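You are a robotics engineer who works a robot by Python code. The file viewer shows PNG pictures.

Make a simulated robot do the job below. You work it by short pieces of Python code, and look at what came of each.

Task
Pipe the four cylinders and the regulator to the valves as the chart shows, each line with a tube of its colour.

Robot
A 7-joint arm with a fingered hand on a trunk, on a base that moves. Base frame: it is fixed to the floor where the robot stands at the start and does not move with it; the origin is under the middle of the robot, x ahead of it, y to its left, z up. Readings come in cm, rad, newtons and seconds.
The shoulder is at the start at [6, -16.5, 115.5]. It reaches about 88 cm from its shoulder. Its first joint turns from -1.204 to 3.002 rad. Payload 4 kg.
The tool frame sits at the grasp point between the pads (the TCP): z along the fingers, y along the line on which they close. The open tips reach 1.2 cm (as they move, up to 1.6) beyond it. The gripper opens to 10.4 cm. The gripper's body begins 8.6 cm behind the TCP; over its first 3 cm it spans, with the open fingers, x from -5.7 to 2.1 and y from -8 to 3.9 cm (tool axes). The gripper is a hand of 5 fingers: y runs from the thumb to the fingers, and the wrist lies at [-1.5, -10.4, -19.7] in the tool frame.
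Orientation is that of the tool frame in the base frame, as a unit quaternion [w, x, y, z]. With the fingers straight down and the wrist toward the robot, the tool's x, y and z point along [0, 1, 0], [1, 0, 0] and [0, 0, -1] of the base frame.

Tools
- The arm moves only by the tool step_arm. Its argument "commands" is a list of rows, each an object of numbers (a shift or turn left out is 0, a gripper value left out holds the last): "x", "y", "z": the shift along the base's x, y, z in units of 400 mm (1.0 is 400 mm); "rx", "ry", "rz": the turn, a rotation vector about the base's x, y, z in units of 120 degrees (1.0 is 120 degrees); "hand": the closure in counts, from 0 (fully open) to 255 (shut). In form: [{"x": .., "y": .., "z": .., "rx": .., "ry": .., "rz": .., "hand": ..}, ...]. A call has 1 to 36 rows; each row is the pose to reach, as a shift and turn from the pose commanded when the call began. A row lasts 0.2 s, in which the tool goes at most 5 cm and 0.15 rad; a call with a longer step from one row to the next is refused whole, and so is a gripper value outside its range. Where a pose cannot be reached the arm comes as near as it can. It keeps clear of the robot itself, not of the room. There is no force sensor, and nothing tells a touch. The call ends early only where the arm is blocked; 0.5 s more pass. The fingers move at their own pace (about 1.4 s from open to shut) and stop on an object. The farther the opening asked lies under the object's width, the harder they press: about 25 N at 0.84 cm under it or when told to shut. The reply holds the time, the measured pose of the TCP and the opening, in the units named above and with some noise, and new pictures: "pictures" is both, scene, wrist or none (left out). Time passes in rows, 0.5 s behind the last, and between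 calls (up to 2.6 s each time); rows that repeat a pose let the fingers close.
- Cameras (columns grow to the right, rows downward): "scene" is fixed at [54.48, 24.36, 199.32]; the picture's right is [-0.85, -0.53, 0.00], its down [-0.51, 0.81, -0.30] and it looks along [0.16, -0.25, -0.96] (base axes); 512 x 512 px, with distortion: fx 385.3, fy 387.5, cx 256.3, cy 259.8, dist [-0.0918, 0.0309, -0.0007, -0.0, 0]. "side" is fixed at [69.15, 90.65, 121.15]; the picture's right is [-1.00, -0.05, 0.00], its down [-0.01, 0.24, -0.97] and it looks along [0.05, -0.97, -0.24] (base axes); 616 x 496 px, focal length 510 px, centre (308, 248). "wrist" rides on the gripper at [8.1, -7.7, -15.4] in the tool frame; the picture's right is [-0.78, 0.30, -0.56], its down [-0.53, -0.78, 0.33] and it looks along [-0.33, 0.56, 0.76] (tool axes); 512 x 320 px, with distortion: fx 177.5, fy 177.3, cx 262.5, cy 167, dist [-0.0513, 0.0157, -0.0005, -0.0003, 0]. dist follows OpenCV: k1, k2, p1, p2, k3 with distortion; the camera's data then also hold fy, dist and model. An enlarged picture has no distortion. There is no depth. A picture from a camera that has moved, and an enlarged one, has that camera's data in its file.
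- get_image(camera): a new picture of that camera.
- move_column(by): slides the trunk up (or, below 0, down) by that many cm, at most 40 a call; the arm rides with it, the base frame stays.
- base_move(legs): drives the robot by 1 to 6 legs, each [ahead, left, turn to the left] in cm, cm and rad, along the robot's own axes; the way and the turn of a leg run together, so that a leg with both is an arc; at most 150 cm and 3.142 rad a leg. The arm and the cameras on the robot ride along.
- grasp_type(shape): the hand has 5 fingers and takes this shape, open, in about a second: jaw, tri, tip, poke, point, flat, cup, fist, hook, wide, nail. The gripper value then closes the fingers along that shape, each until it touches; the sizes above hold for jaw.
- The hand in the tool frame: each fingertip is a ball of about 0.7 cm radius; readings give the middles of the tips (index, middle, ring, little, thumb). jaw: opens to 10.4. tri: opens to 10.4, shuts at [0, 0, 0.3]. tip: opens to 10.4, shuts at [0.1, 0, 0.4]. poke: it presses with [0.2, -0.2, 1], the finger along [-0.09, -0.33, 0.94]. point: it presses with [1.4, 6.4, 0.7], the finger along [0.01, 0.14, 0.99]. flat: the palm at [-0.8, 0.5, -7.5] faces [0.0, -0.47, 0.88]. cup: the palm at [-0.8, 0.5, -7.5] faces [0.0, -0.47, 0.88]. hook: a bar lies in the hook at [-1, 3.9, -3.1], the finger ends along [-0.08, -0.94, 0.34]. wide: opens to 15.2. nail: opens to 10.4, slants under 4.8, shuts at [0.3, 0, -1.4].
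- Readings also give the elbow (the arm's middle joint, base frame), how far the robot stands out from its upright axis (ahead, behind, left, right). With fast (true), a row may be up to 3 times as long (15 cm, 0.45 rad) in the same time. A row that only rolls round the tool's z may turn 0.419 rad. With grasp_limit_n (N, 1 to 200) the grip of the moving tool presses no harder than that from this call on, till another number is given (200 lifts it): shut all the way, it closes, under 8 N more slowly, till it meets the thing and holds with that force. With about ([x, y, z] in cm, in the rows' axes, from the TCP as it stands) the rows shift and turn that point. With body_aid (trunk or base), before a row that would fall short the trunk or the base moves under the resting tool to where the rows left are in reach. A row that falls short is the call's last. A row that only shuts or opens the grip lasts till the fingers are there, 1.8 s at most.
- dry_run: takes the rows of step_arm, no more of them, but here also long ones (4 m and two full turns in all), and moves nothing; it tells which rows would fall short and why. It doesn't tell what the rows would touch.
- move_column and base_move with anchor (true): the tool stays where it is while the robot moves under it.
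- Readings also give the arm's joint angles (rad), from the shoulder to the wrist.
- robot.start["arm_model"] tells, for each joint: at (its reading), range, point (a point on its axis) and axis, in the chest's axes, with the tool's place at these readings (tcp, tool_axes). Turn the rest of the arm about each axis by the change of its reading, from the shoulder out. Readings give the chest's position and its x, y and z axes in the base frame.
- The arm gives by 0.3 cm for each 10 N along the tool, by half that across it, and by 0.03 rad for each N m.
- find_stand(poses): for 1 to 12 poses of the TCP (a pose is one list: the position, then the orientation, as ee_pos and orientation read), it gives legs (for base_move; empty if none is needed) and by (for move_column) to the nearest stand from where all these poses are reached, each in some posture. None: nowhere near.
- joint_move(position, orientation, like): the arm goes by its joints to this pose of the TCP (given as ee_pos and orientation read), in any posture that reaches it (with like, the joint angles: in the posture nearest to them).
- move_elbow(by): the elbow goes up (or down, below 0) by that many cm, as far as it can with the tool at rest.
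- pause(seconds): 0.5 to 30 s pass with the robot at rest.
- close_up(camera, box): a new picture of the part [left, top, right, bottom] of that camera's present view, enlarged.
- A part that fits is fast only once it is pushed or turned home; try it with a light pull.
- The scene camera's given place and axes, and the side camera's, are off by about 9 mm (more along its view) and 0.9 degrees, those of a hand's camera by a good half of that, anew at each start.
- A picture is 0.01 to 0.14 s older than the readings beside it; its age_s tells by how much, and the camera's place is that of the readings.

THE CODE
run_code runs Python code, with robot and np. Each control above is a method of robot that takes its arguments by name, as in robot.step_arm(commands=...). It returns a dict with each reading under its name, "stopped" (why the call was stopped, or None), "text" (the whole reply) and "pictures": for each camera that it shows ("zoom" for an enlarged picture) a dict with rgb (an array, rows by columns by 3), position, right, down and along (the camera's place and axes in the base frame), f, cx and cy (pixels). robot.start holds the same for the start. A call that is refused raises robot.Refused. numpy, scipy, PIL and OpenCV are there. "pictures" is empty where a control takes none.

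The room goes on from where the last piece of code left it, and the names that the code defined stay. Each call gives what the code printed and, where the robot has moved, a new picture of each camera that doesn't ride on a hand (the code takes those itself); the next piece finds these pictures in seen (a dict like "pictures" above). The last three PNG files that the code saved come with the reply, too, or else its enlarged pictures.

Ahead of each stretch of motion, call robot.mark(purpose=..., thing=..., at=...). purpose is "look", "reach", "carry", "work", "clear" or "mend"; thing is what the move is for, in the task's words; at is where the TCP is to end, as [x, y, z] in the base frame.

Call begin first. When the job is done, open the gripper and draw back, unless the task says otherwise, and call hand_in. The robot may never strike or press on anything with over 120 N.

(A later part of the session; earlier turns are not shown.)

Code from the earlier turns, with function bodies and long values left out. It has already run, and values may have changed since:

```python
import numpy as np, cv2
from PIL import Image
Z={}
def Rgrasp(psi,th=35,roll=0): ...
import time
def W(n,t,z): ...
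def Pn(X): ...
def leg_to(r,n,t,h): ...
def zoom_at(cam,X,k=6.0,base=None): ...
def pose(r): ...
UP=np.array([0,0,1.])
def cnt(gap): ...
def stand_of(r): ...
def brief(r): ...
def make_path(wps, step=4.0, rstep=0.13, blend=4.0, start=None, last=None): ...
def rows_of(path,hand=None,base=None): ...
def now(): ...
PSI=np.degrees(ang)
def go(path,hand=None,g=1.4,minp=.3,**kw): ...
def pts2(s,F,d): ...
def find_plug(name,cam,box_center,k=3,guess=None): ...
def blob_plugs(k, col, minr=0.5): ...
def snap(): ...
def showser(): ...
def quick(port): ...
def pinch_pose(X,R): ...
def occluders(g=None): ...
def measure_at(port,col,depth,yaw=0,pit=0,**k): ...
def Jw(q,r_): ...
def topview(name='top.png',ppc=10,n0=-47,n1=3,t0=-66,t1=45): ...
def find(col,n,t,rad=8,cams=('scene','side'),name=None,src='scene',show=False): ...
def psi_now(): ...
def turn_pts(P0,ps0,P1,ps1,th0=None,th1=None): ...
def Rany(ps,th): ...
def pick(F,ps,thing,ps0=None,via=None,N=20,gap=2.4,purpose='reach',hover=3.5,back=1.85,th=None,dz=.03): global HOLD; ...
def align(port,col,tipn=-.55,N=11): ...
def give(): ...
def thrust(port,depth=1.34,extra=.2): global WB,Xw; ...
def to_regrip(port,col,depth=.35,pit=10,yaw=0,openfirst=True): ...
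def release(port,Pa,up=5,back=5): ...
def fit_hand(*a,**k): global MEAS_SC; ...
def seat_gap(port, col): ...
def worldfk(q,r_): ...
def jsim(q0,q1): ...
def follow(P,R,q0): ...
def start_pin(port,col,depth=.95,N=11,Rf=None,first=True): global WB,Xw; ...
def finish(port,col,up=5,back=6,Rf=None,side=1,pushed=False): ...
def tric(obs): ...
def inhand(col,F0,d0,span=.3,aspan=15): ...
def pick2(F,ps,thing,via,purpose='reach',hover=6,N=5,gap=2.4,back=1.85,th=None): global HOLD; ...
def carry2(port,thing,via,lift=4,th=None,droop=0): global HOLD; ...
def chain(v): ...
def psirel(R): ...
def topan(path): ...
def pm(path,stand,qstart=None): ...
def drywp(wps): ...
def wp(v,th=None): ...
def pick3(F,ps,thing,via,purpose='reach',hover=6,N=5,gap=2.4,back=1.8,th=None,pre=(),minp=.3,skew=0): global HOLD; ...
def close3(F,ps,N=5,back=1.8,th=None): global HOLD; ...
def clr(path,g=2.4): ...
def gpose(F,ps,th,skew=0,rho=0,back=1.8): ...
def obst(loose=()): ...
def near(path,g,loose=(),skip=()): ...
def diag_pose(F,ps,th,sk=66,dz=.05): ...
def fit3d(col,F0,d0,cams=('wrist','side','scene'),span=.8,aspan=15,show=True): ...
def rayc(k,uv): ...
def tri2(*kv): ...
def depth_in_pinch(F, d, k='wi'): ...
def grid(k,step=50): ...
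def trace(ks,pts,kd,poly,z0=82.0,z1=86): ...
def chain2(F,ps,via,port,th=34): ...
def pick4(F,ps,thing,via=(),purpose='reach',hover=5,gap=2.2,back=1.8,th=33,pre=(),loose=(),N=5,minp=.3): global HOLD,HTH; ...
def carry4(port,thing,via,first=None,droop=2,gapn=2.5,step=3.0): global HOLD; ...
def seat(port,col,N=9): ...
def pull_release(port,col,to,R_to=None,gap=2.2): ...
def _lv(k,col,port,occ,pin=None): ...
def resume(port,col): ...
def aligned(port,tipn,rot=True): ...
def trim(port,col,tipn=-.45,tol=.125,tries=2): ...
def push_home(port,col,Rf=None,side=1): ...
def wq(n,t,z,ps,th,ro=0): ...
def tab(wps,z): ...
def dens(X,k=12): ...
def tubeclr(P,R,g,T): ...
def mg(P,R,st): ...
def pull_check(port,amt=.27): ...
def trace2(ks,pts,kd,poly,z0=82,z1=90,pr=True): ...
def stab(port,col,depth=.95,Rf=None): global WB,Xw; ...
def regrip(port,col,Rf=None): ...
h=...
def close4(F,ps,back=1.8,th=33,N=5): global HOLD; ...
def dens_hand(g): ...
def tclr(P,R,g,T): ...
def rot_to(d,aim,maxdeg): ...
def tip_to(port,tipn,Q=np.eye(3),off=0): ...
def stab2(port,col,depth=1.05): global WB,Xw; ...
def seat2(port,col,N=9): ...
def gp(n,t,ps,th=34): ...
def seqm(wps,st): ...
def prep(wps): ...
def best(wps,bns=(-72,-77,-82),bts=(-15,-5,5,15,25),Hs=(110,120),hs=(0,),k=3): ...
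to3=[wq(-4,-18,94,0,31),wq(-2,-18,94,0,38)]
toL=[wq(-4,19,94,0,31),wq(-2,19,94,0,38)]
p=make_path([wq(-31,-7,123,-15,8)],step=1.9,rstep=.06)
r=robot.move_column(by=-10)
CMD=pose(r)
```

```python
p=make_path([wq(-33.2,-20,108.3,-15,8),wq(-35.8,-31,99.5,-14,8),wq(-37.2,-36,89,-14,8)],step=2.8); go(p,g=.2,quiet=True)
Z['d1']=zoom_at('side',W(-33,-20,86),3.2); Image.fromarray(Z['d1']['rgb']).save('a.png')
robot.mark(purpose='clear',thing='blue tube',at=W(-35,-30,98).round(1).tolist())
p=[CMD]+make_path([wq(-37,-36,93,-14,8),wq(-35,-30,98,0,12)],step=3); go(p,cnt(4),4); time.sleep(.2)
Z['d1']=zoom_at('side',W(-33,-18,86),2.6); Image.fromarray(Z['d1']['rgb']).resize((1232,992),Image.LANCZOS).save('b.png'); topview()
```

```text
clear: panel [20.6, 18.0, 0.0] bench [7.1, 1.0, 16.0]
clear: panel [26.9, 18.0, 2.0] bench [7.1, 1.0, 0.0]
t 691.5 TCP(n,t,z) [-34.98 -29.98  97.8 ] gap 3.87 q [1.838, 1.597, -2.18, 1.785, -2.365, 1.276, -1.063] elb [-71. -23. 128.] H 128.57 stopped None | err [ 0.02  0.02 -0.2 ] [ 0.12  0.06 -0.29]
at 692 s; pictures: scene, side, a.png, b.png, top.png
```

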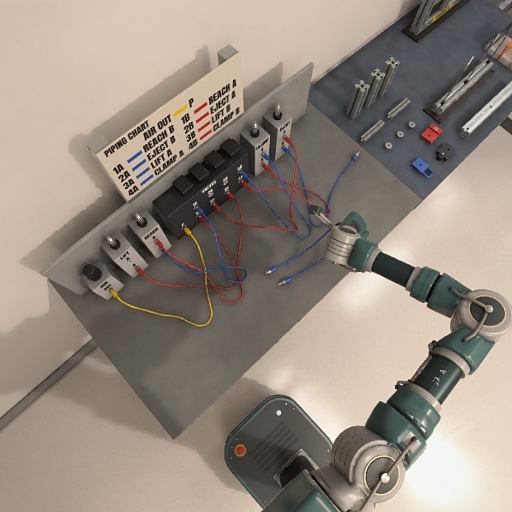

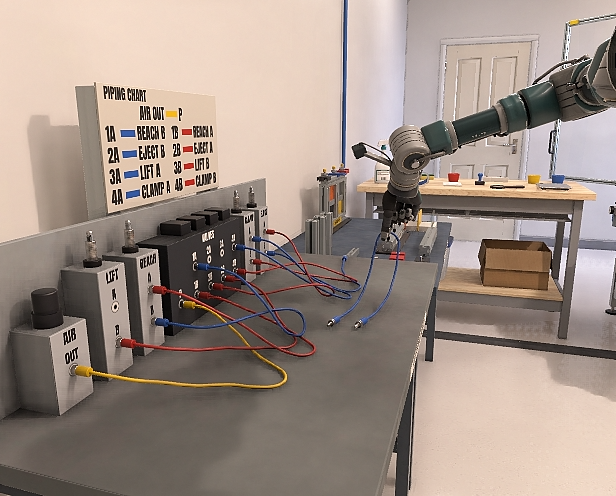

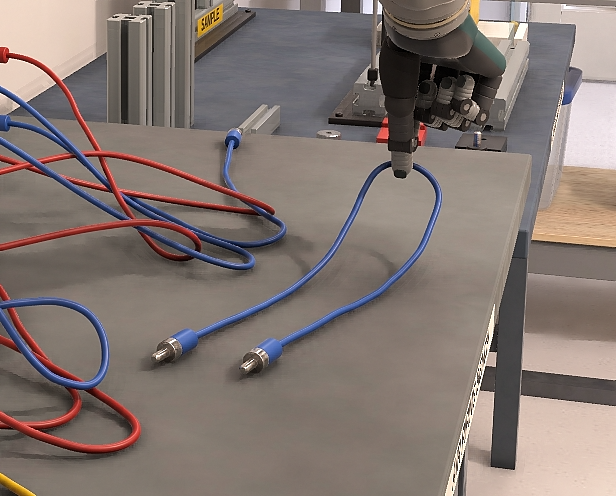

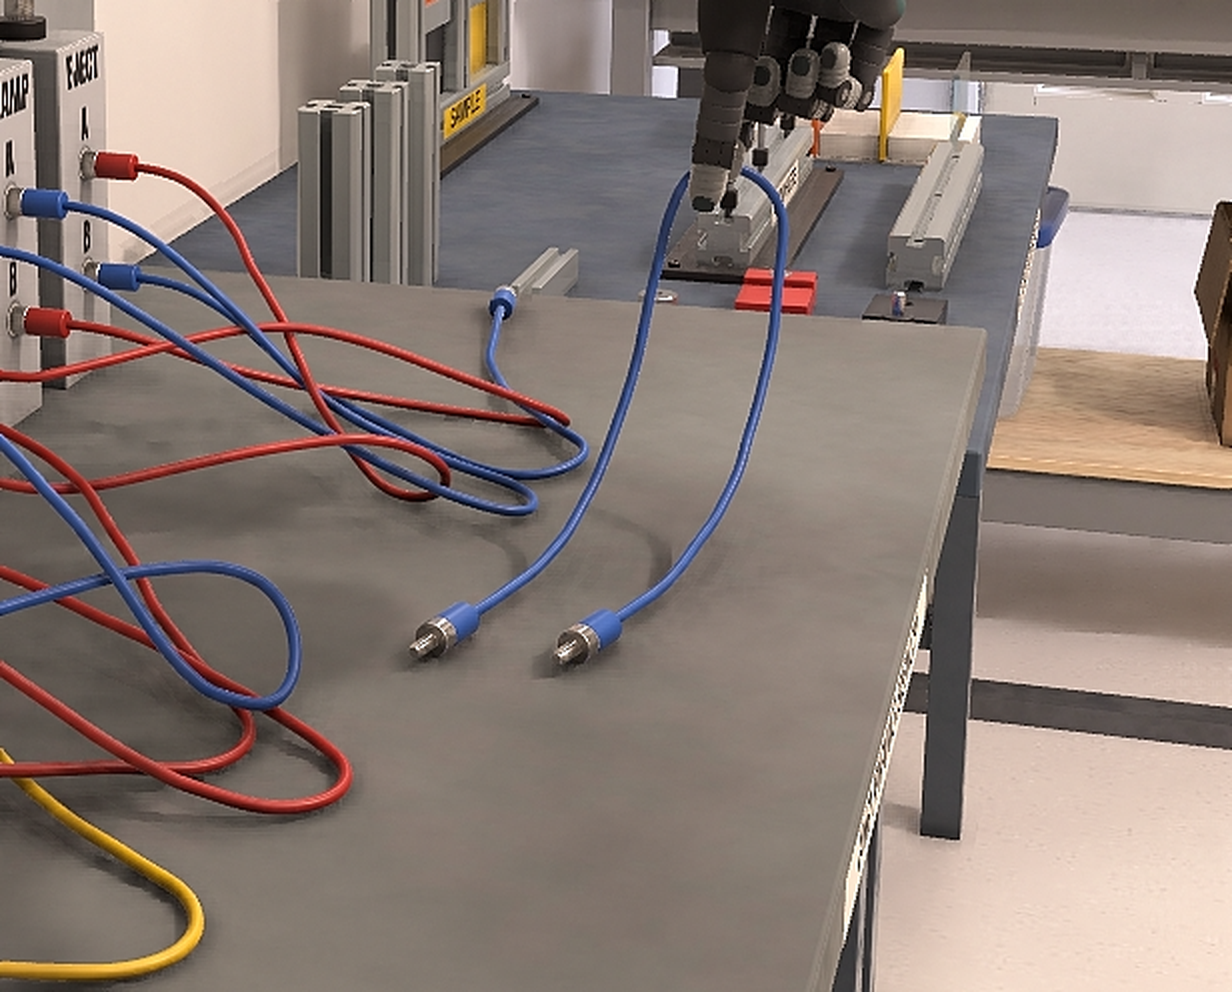

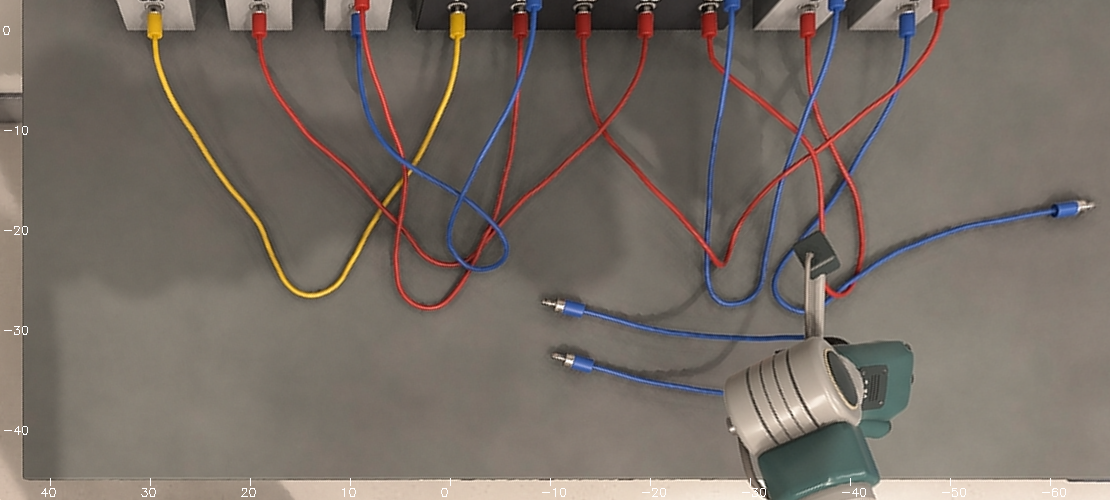

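```python
print(r['fingertips'])
Z['w1']=zoom_at('wrist',CMD[0],3); Z['d1']=zoom_at('side',CMD[0]+UP*1,10)
Image.fromarray(Z['w1']['rgb']).resize((1024,640),Image.LANCZOS).save('a.png'); Image.fromarray(Z['d1']['rgb']).save('b.png')
```

```text
[[-0.09, 2.65, 0.35], [-0.9, -0.38, -4.68], [-2.47, -0.72, -5.56], [-3.67, -0.74, -6.2], [-0.01, -2.79, 0.24]]
at 692 s; pictures: a.png, b.png
```

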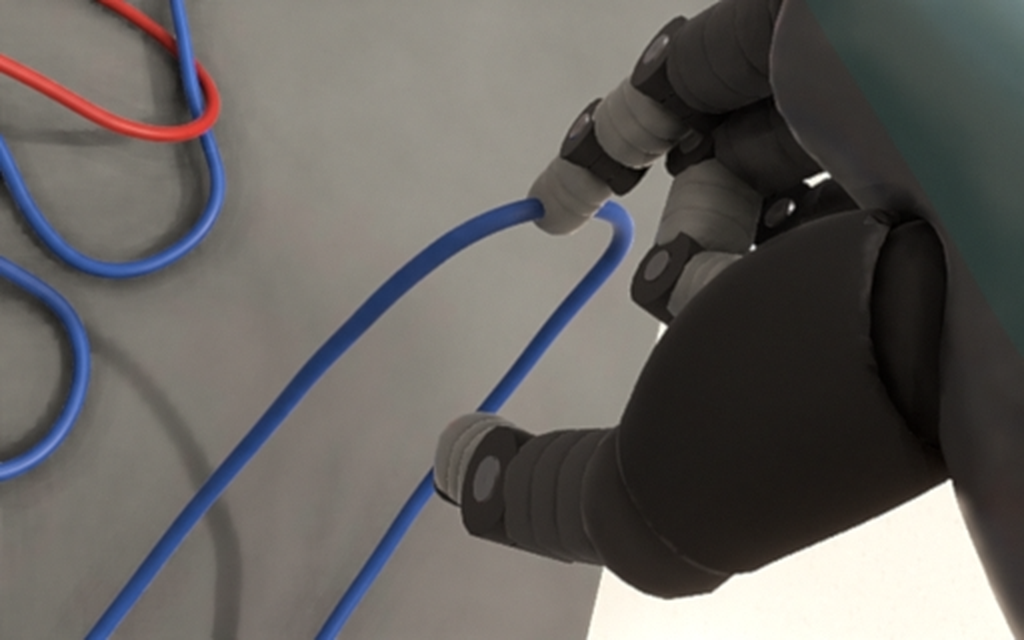

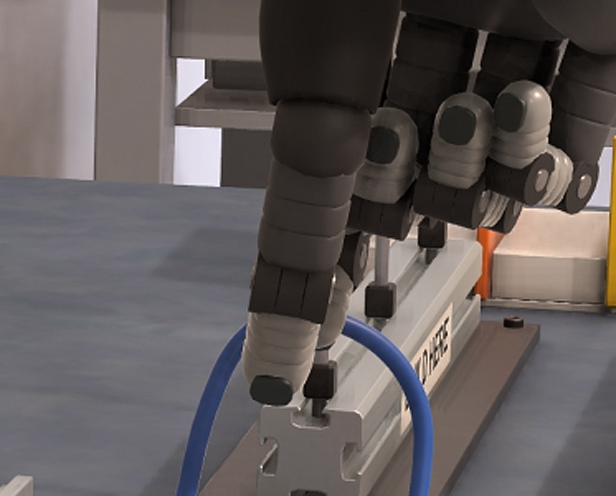

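```python
robot.mark(purpose='mend',thing='blue tube stuck to the index pad',at=W(-36,-32,89).round(1).tolist())
p=make_path([wq(-36.3,-32.5,89,-12,5)],step=3); go(p+[p[-1]],0,10.4); time.sleep(.4); print(r['fingertips'][0],r['fingertips'][4])
Z['w1']=zoom_at('wrist',CMD[0]+CMD[1][:,1]*3,2.2); Z['d1']=zoom_at('side',W(-35,-28,87),5)
Image.fromarray(Z['w1']['rgb']).resize((1024,640),Image.LANCZOS).save('a.png'); Image.fromarray(Z['d1']['rgb']).save('b.png')
```

```text
clear: panel [25.5, 18.0, 5.0] bench [7.1, 1.0, 5.0]
t 693.4 TCP(n,t,z) [-36.24 -32.53  88.81] gap 10.37 q [1.517, 1.377, -2.136, 1.499, -2.22, 1.203, -0.876] elb [-63. -22. 127.] H 128.58 stopped None | err [ 0.05 -0.05 -0.19] [ 0.26 -0.02 -0.02]
[0.01, 5.8, 0.19] [0.01, -5.97, 0.26]
at 693 s; pictures: scene, side, a.png, b.png
```

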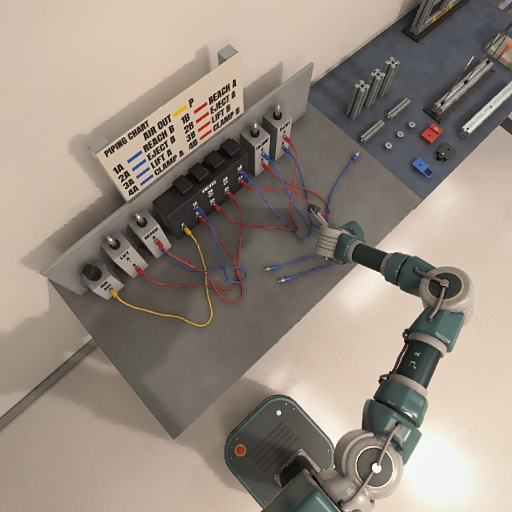

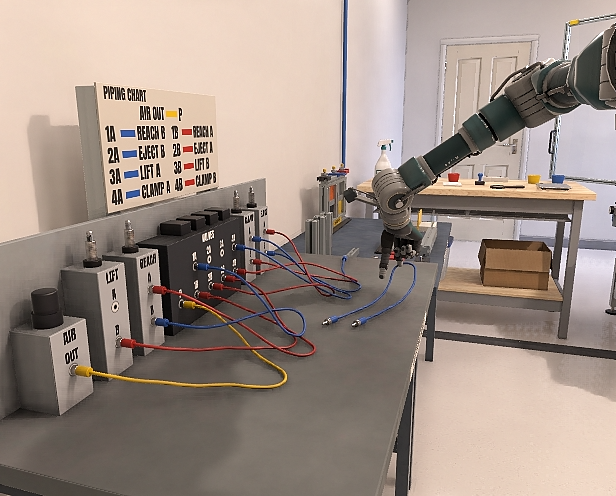

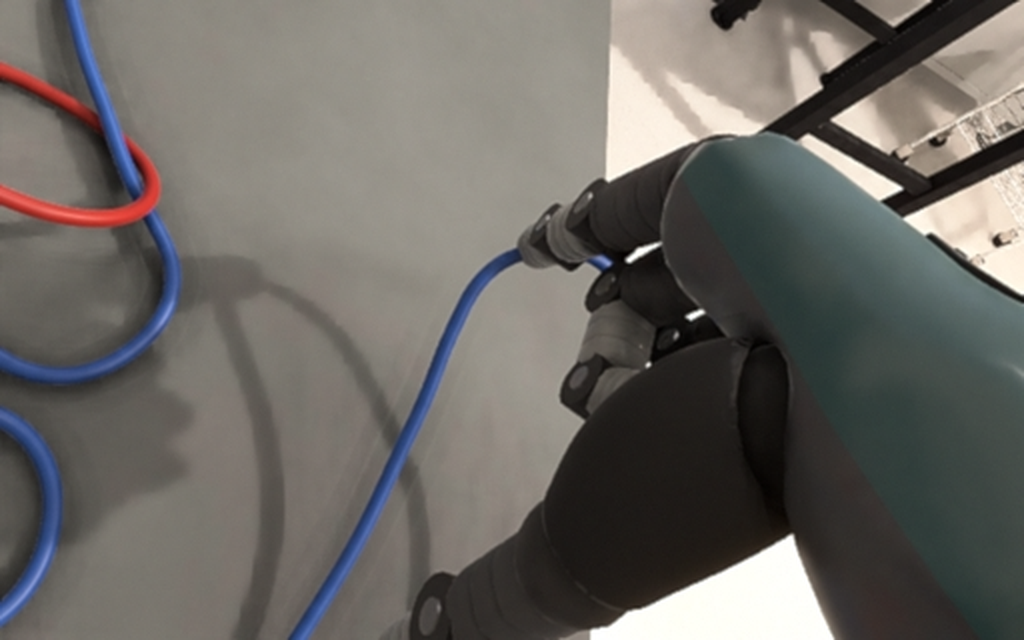

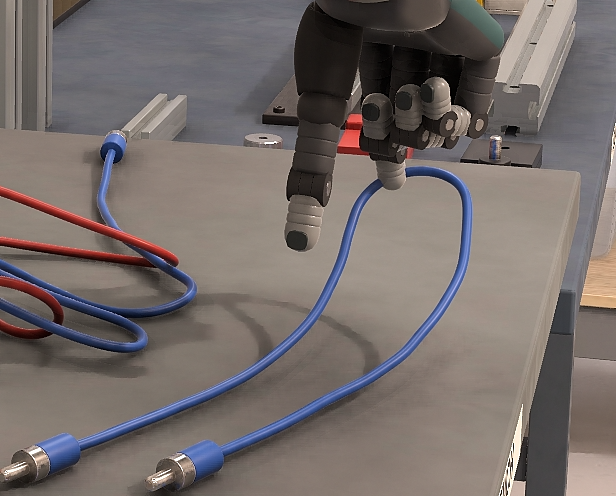

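```python
Pm,Rm=now(); Xi=Pm+Rm@np.array(r['fingertips'][0])
a=zoom_at('wrist',Xi,9)['rgb']; b=zoom_at('side',Xi,24)['rgb']; c=zoom_at('scene',Xi,10)['rgb']
Image.fromarray(a).resize((1024,640),Image.LANCZOS).save('a.png'); Image.fromarray(np.hstack([b,c[:496]])).save('b.png')
print({k:v for k,v in robot.start.items() if k not in('pictures','arm_model','text')}.keys())
```

```text
dict_keys(['stopped', 't', 'ee_pos', 'orientation', 'finger_gap', 'shape', 'fingertips', 'joint angles', 'elbow', 'trunk travel left (down, up)', 'robot x, y, heading', 'stands out', 'chest position', 'chest axes'])
at 693 s; pictures: a.png, b.png
```

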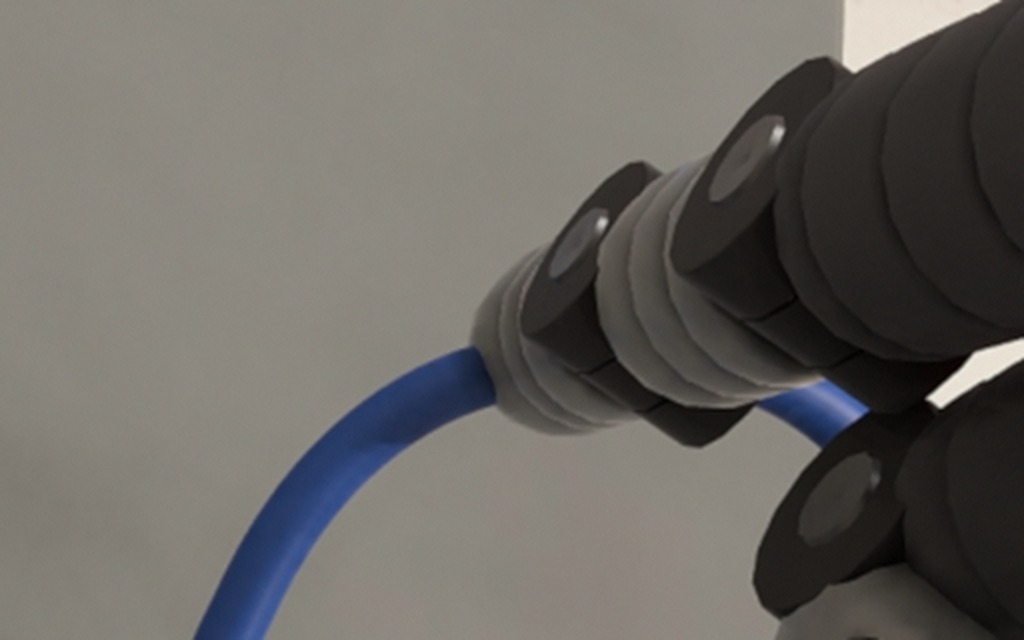

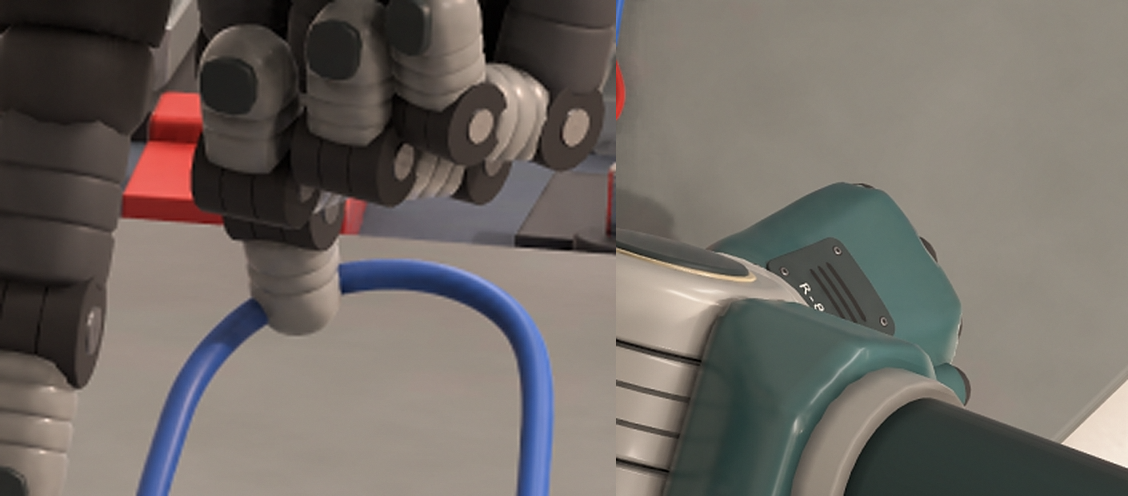

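```python
TI=np.array(r['fingertips'][0]); print(Pn(Xi).round(2))
def at_index(n,t,z,ps,th,ro=0,TI=TI):
    R=Rgrasp(PSI+ps,th,ro); return W(n,t,z)-R@TI,R
for H in (128.6,114):
    for ps,th in ((30,10),(60,20),(75,30),(-60,10),(-95,10)):
        P,R=at_index(-35,-36,85,ps,th); print(H,ps,th,Pn(P).round(1),tab([(P,R)],H),seqm([CMD,(P,R)],stand_of(r)[:3]+(H,)))
```

```text
[-37.47 -38.3   88.57]
128.6 30 10 [-37.9 -31.   85.2] [0.28] 0.27
128.6 60 20 [-40.1 -33.2  85.2] [0.98] -0.46
128.6 75 30 [-40.6 -34.6  85.2] [0.78] 0.58
128.6 -60 10 [-30.  -33.1  85.2] [0.61] 0.56
128.6 -95 10 [-29.2 -36.5  85.2] [-9.0] None
114 30 10 [-37.9 -31.   85.2] [0.62] 0.62
114 60 20 [-40.1 -33.2  85.2] [0.63] 0.48
114 75 30 [-40.6 -34.6  85.2] [0.81] 0.38
114 -60 10 [-30.  -33.1  85.2] [0.57] 0.33
114 -95 10 [-29.2 -36.5  85.2] [-9.0] None
at 693 s; pictures: none, as the robot has not moved
```

```python
r=robot.move_column(by=-14,anchor=True); CMD=pose(r); brief(r)
TI5=np.array([0,3.2,.33])
P,R=at_index(-33.5,-36.5,84.5,72,12,TI=TI5)
p=make_path([(P,R)],step=2.5,rstep=.13); h=[float(x) for x in np.linspace(0,cnt(5),len(p))]; go(p,h,5); time.sleep(.3); print(r['fingertips'][0],r['fingertips'][4])
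Z['w1']=zoom_at('wrist',CMD[0],2.2); Z['d1']=zoom_at('side',W(-35,-30,86),5)
Image.fromarray(Z['w1']['rgb']).resize((1024,640),Image.LANCZOS).save('a.png'); Image.fromarray(Z['d1']['rgb']).resize((1232,992),Image.LANCZOS).save('b.png')
```

```text
t 696.4 TCP(n,t,z) [-36.21 -32.53  88.98] gap 10.37 q [1.695, 1.541, -1.876, 1.663, -2.218, 1.555, -1.141] elb [-69. -23. 114.] H 114.78 stopped None | err [0. 0. 0.] [0. 0. 0.]
clear: panel [25.8, 18.0, 0.0] bench [3.0, 1.0, 13.0]
dry: would fall short: row 12, 13, 14 (row 12: joint 7 at its end (1 is at the shoulder); short by 0.2 cm and 0.052 rad; another posture of the arm reaches the last pose; with body_aid the robot looks for a place from which the rows are in reach)
fingertips at the last pose, as now bent (base frame): [[58.6, -30.4, 84.6], [52.3, -28.6, 89.2], [51.1, -29.9, 89.7], [50.4, -30.9, 90.1], [48.7, -24.0, 84.5]]
Traceback (most recent call last):
  File "code294", line 4, in <module>
    p=make_path([(P,R)],step=2.5,rstep=.13); h=[float(x) for x in np.linspace(0,cnt(5),len(p))]; go(p,h,5); time.sleep(.3); print(r['fingertips'][0],r['fingertips'][4])
                                                                                                 ~~^^^^^^^
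  File "code41", line 14, in go
    if not t.startswith('every row'): raise RuntimeError('reach')
                                      ^^^^^^^^^^^^^^^^^^^^^^^^^^^
RuntimeError: reach
at 696 s; pictures: scene, side
```

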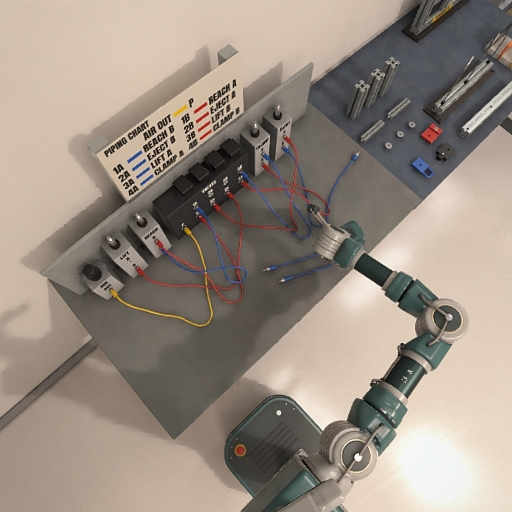

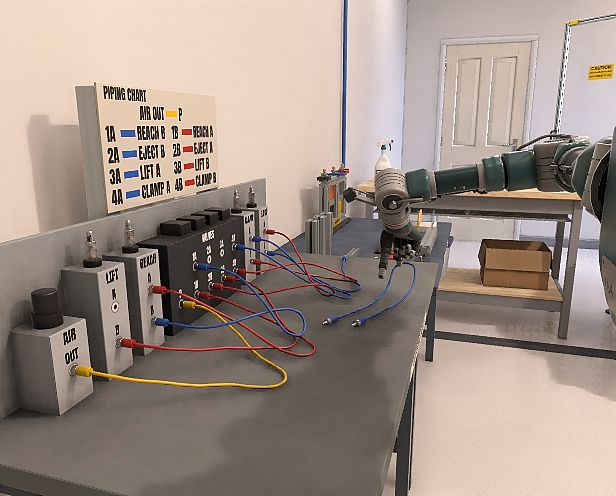

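```python
for (n,t,ps,th) in ((-33.5,-36.5,58,12),(-33.5,-36.5,70,25),(-33.5,-36.5,70,35),(-33.5,-31,70,12),(-33.5,-31,70,25),(-33.5,-31,80,30),(-37,-36,-85,12),(-37,-33,-95,20)):
    P,R=at_index(n,t,84.5,ps,th,TI=TI5); p=make_path([(P,R)],step=2.5,rstep=.13); print((n,t,ps,th),robot.dry_run(commands=rows_of(p,None))['text'].split('\n')[0][:110],pm(p,stand_of(r),np.array(r['joint angles'])))
```

```text
(-33.5, -36.5, 58, 12) every row is in reach [(-9.0, [2.2, 0.4, 2.4, 1.7, 2.4, -0.2, 1.8], [2.0, 0.6, 2.2, 1.5, -1.3, -0.9, -1.7]), (-9.0, [2.2, 0.4, 2.4, 1.7, 2.4, -0.2, 1.8], [2.0, 0.6, 2.2, 1.5, -1.3, -0.9, -1.7])]
(-33.5, -36.5, 70, 25) would fall short: row 12, 13, 14 (row 12: joint 7 at its end (1 is at the shoulder); short by 0.4 cm and 0.122 [(-9.0, [2.3, 0.4, 2.5, 1.7, 2.1, -0.3, 2.1], [1.8, 0.8, 2.2, 1.2, -1.4, -1.3, -1.5]), (-9.0, [2.3, 0.4, 2.5, 1.7, 2.1, -0.3, 2.1], [1.8, 0.8, 2.2, 1.2, -1.4, -1.3, -1.5])]
(-33.5, -36.5, 70, 35) would fall short: row 11, 12, 13, 14 (row 11: joint 7 at its end (1 is at the shoulder); short by 0.2 cm and 0 [(-9.0, [2.3, 0.4, 2.5, 1.7, 2.2, -0.3, 2.0], [1.7, 0.8, 2.2, 1.0, -1.3, -1.5, -1.4]), (-9.0, [2.3, 0.4, 2.5, 1.7, 2.2, -0.3, 2.0], [1.7, 0.8, 2.2, 1.0, -1.3, -1.5, -1.4])]
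(-33.5, -31, 70, 12) every row is in reach [(-9.0, [2.4, 0.5, 2.6, 1.7, 1.9, -0.4, 2.2], [2.1, 0.6, 2.2, 1.6, -1.4, -1.0, -1.9]), (-9.0, [2.4, 0.5, 2.6, 1.7, 1.9, -0.4, 2.2], [2.1, 0.6, 2.2, 1.6, -1.4, -1.0, -1.9])]
(-33.5, -31, 70, 25) would fall short: row 13, 14 (row 13: joint 7 at its end (1 is at the shoulder); short by 0.3 cm and 0.087 rad [(-9.0, [2.3, 0.5, 2.5, 1.7, 2.0, -0.4, 2.1], [2.0, 0.7, 2.2, 1.4, -1.4, -1.2, -1.7]), (-9.0, [2.3, 0.5, 2.5, 1.7, 2.0, -0.4, 2.1], [2.0, 0.7, 2.2, 1.4, -1.4, -1.2, -1.7])]
(-33.5, -31, 80, 30) would fall short: row 12, 13, 14, 15 (row 12: joint 7 at its end (1 is at the shoulder); short by 0.3 cm and 0 [(-9.0, [2.3, 0.4, 2.5, 1.7, 2.1, -0.3, 2.1], [1.8, 0.7, 2.2, 1.2, -1.5, -1.4, -1.6]), (-9.0, [2.3, 0.4, 2.5, 1.7, 2.1, -0.3, 2.1], [1.8, 0.7, 2.2, 1.2, -1.5, -1.4, -1.6])]
(-37, -36, -85, 12) every row is in reach [(-9.0, [2.4, 0.6, 2.7, 1.6, 1.8, -0.6, 2.3], [1.7, 0.5, 2.5, 0.7, 3.1, -1.4, 2.5]), (-9.0, [2.4, 0.6, 2.7, 1.6, 1.8, -0.6, 2.3], [1.7, 0.5, 2.5, 0.7, 3.1, -1.4, 2.5])]
(-37, -33, -95, 20) every row is in reach [(-9.0, [2.3, 0.5, 2.6, 1.6, 2.0, -0.4, 2.2], [1.8, 0.5, 2.6, 0.8, 3.0, -1.4, 2.8]), (-9.0, [2.3, 0.5, 2.6, 1.6, 2.0, -0.4, 2.2], [1.8, 0.5, 2.6, 0.8, 3.0, -1.4, 2.8])]
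at 696 s; pictures: scene, side
```

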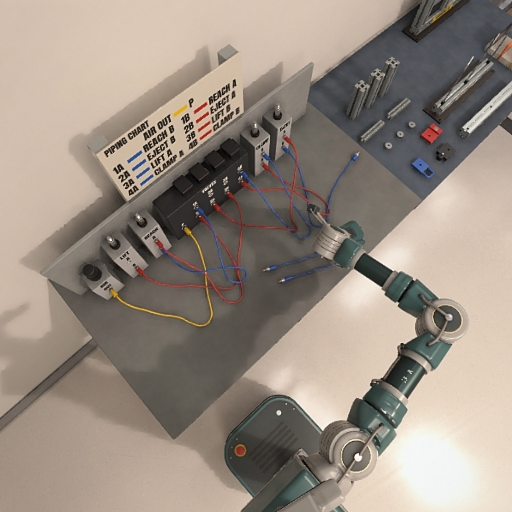

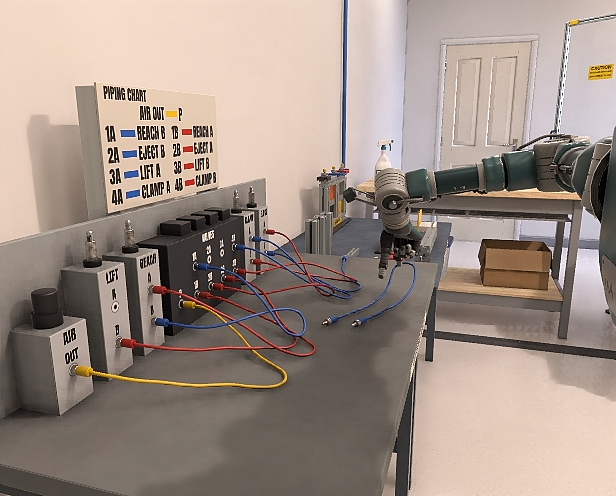

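```python
P,R=at_index(-34,-34,84.5,62,12,TI=TI5)
p=make_path([(P,R)],step=2.5,rstep=.13); h=[float(x) for x in np.linspace(0,cnt(5),len(p))]; go(p,h,5); time.sleep(.3); print(r['fingertips'][0],r['fingertips'][4])
Z['w1']=zoom_at('wrist',CMD[0],2.2); Z['d1']=zoom_at('side',W(-35,-30,86),5)
Image.fromarray(Z['w1']['rgb']).resize((1024,640),Image.LANCZOS).save('a.png'); Image.fromarray(Z['d1']['rgb']).resize((1232,992),Image.LANCZOS).save('b.png')
```

```text
clear: panel [25.9, 18.0, 0.0] bench [3.0, 1.0, 11.0]
t 699.3 TCP(n,t,z) [-36.75 -32.75  84.77] gap 7.78 q [1.7, 1.815, -1.974, 1.553, -1.564, 0.613, -2.855] elb [-78. -23. 113.] H 114.53 stopped None | err [ 0.05 -0.21 -0.05] [ 0.08 -0.36 -0.01]
[-0.01, 5.31, 0.39] [-0.04, -3.47, 0.32]
at 700 s; pictures: scene, side, a.png, b.png
```

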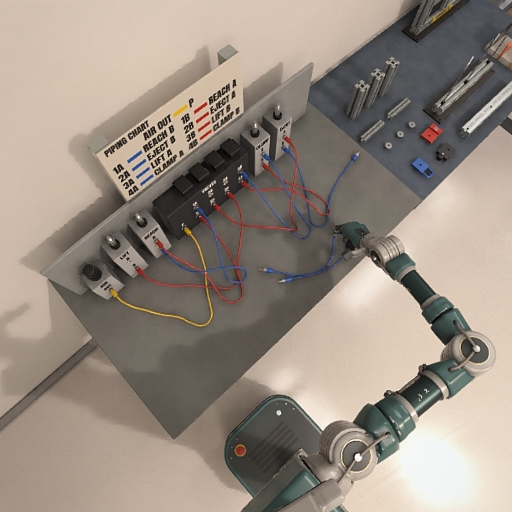

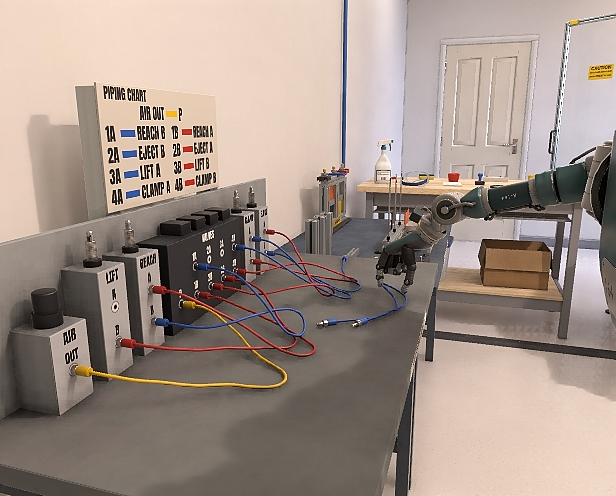

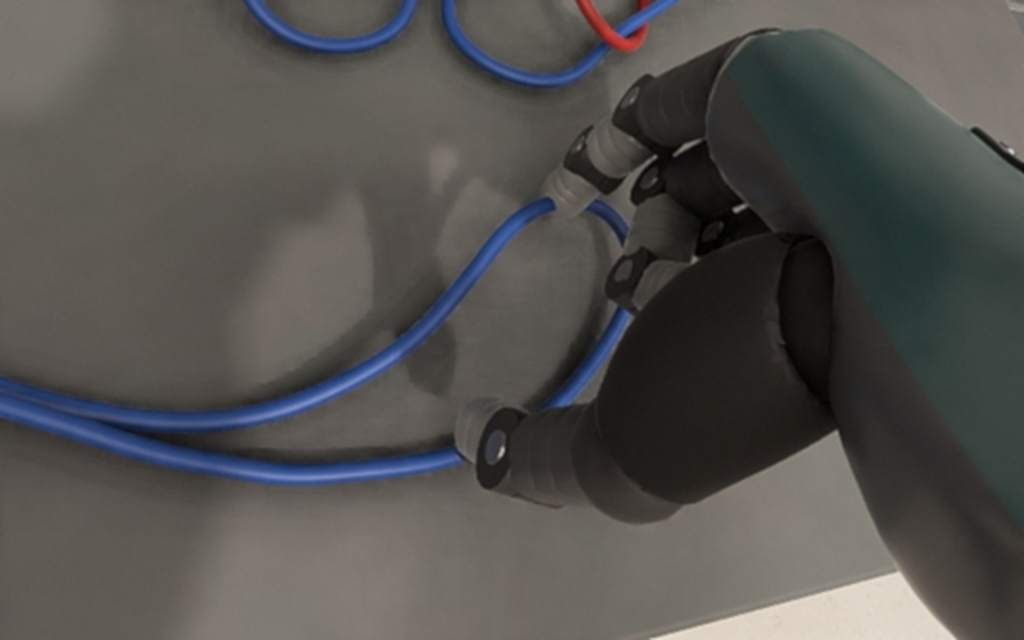

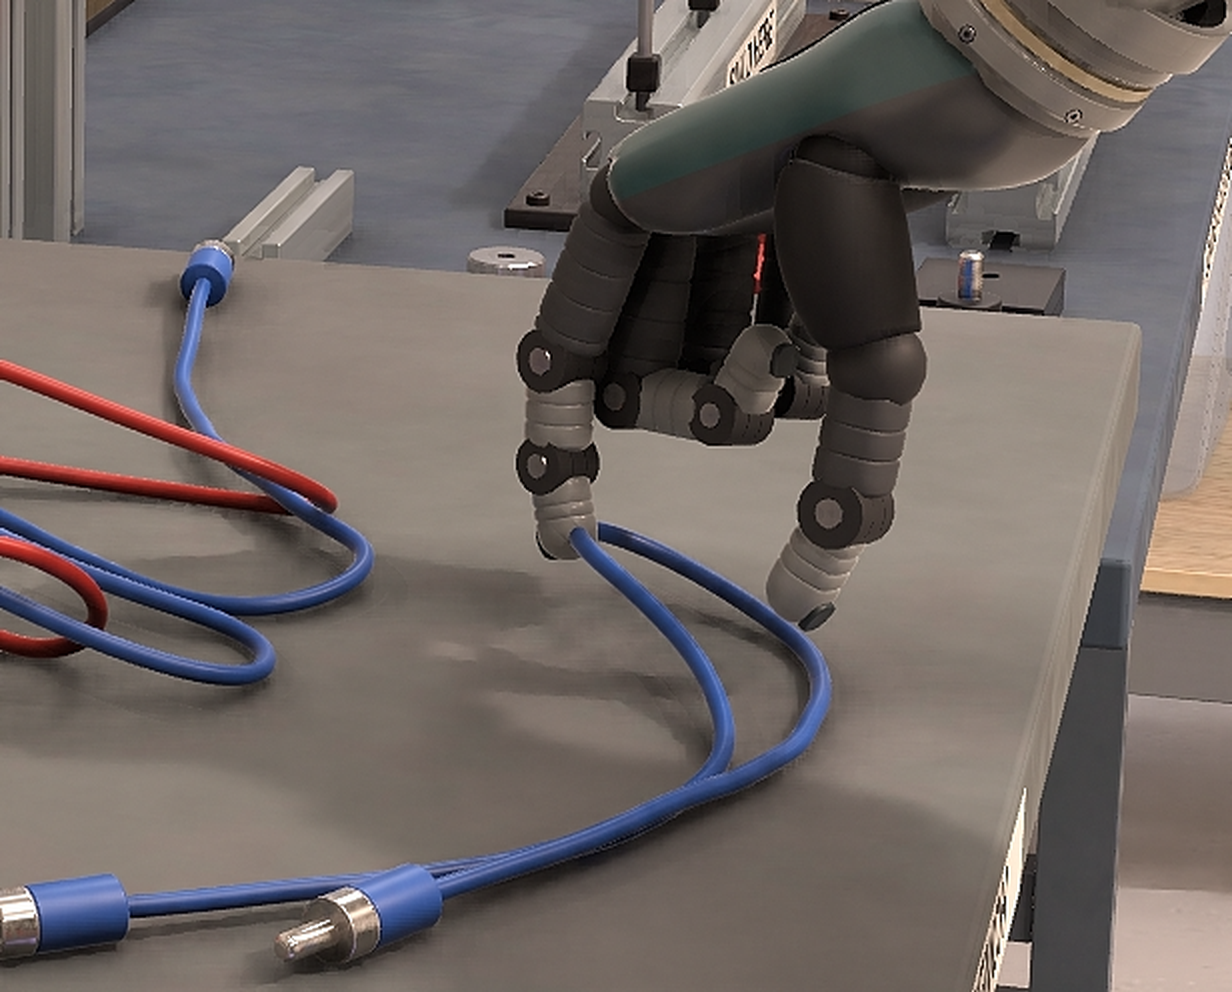

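```python
Z['w1']=zoom_at('wrist',CMD[0]-UP*1.5,3); Z['d1']=zoom_at('side',CMD[0]-UP*1.2,9); Z['s1']=zoom_at('scene',CMD[0]-UP*2,7)
grid('w1').save('a.png'); grid('d1').save('b.png'); grid('s1').save('c.png')
```

```text
at 700 s; pictures: a.png, b.png, c.png
```

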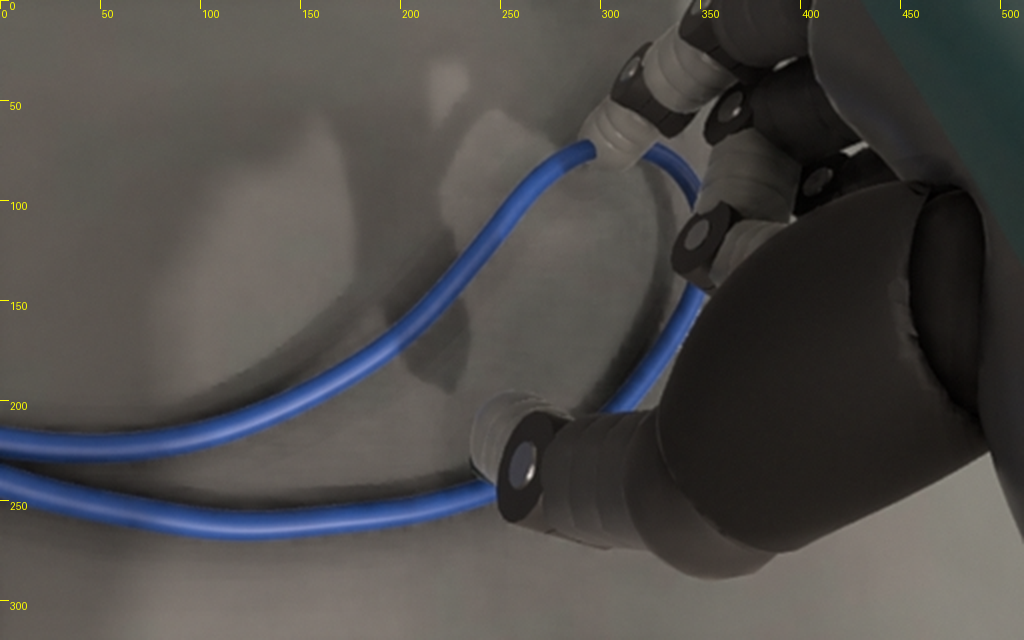

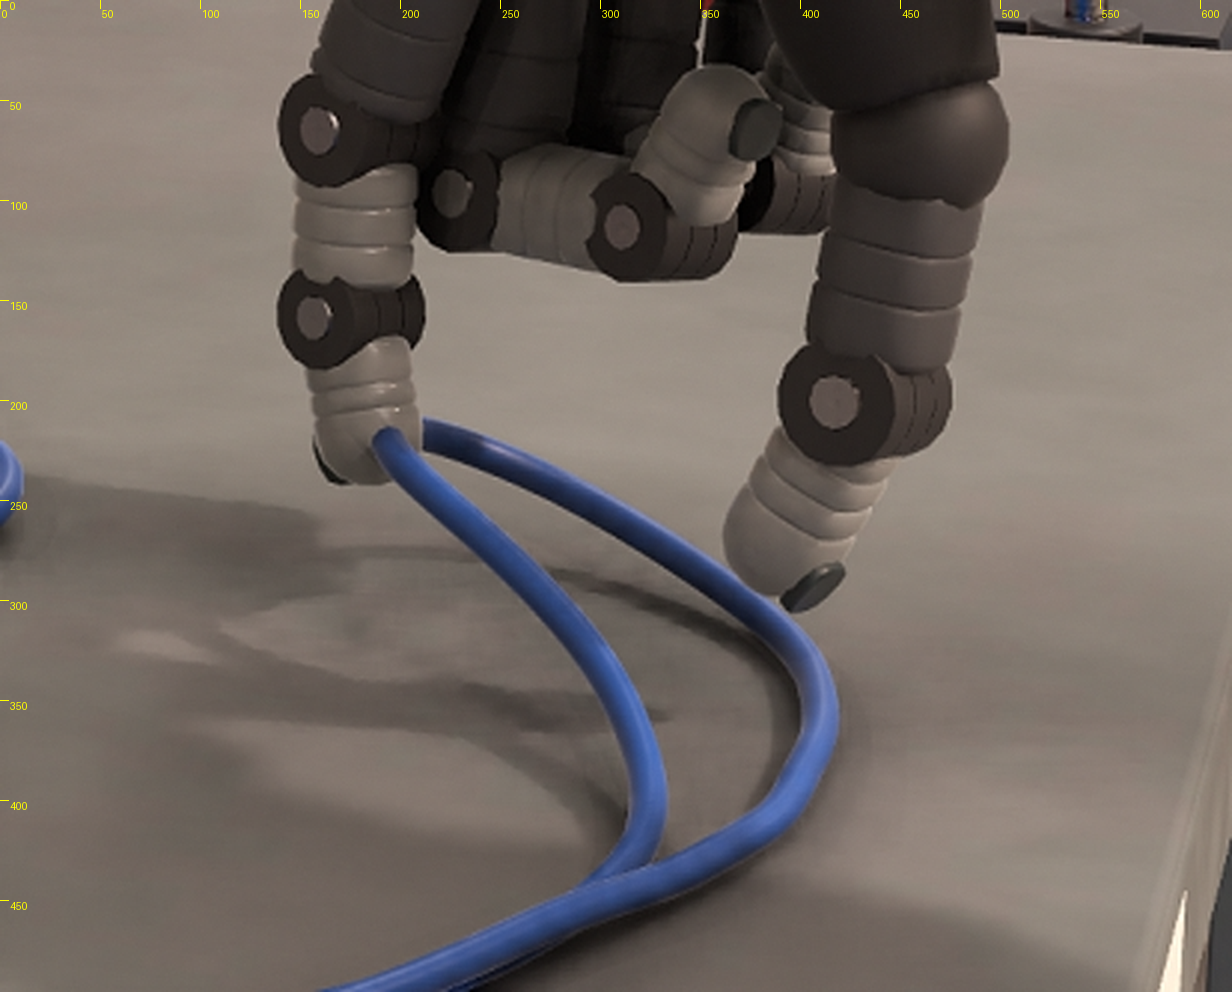

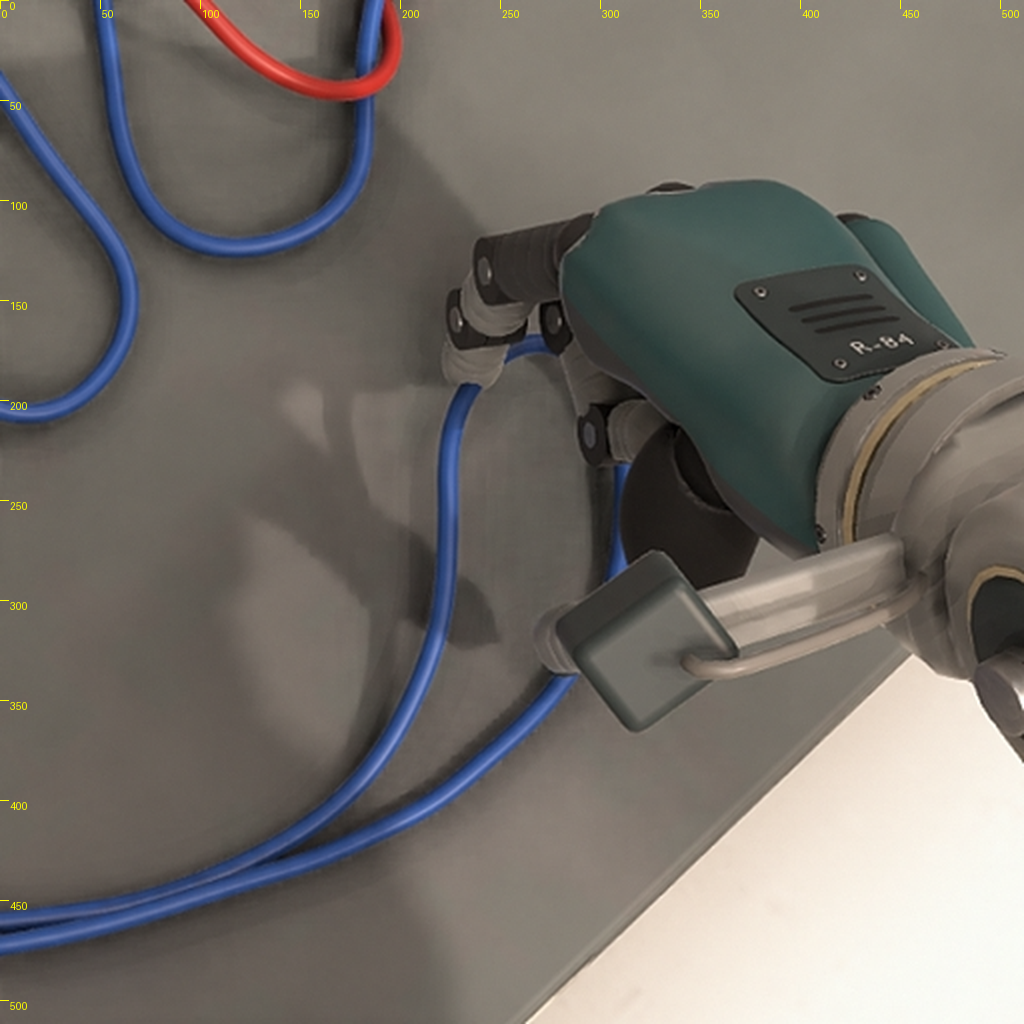

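```python
XL=trace2('w1',[(325,76),(345,95),(345,155),(325,185),(308,203),(245,245),(200,256),(150,262)],'d1',[(205,214),(215,217),(260,234),(310,260),(360,290),(390,315),(407,345),(405,380),(385,410),(340,432),(280,458)],82,85.5)
Xi,e=tri2(('w1',(308,66)),('d1',(183,215))); Xt,e2=tri2(('w1',(260,220)),('d1',(391,268))); print('index',Pn(Xi).round(2),e,'thumb',Pn(Xt).round(2),e2,np.linalg.norm(Xi-Xt))
Pm,Rm=now(); print(((XL-Pm)@Rm).round(2)); print(((np.array([Xi,Xt])-Pm)@Rm).round(2))
print(np.cumsum(np.linalg.norm(np.diff(np.vstack([Xi,XL]),axis=0),axis=1)).round(1))
```

```text
(325, 76) [-33.72 -35.25  84.14] 4.4
(345, 95) [-34.35 -36.45  83.52] 0.4
(345, 155) [-36.79 -36.39  82.56] 0.1
(325, 185) [-37.97 -35.2   82.4 ] 0.3
(308, 203) [-38.61 -34.3   82.32] 0.6
(245, 245) [-39.87 -31.47  82.  ] 3.4
(200, 256) [-40.04 -29.68  82.  ] 2.8
(150, 262) [-40.15 -27.56  83.64] 0.2
index [-33.35 -34.44  84.27] [0.02, 0.02] thumb [-39.32 -31.28  84.32] [0.01, 0.01] 6.761624561240276
[[-0.95  3.8   0.39]
 [-2.4   3.8   0.7 ]
 [-3.67  1.62  1.4 ]
 [-3.22  0.02  1.66]
 [-2.75 -0.98  1.84]
 [-0.95 -3.41  2.56]
 [ 0.51 -4.4   2.88]
 [ 2.65 -5.48  1.67]]
[[-0.05  3.75  0.45]
 [-0.04 -3.01  0.39]]
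[ 0.9  2.4  5.   6.7  7.8 10.9 12.7 15.4]
at 700 s; pictures: none, as the robot has not moved
```

```python
TT=np.array([-.04,-3.0,.35])
def at_thumb(X,ps,th,ro,TT=TT):
    R=Rgrasp(PSI+ps,th,ro); return X-R@TT,R
Xp=W(-39.75,-31.7,83.4)
P,R=at_thumb(Xp,62,8,-8); print(Pn(P+R@np.array([0,3.75,.4])).round(2))
test=[(P,R),at_thumb(Xp-UP*.9,62,8,-8),at_thumb(Xp-UP*.9,62,8,-20,np.array([0,-6,.26])),at_thumb(Xp-UP*.9,62,8,-35,np.array([0,-6,.26]))]
print(drywp(test))
go(make_path([(P,R)],step=1.2,rstep=.1),g=5); time.sleep(.3); print(r['fingertips'][0],r['fingertips'][4])
Z['w1']=zoom_at('wrist',Xp,4); Z['d1']=zoom_at('side',Xp,14); Z['s1']=zoom_at('scene',Xp,9)
grid('w1').save('a.png'); grid('d1').save('b.png'); grid('s1').save('c.png')
```

```text
[-33.82 -34.8   84.3 ]
every row is in reach
fingertips at the last pose, as now bent (base frame): [[57.4, -28.0, 87.8], [51.8, -25.1, 89.6], [50.3, -25.9, 89.9], [49.2, -26.5, 90.2], [53.5, -24.4, 84.1]]
clear: panel [32.2, 1.0, 0.0] bench [2.2, 5.0, 3.0]
t 701.6 TCP(n,t,z) [-37.3  -33.2   84.01] gap 4.98 q [1.663, 1.871, -2.005, 1.649, -1.843, 0.442, -2.667] elb [-80. -22. 113.] H 114.53 stopped None | err [-0.15 -0.08 -0.16] [-0.09 -0.09  0.17]
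[0.02, 3.22, 0.37] [0.03, -3.3, 0.37]
at 702 s; pictures: scene, side, a.png, b.png, c.png
```

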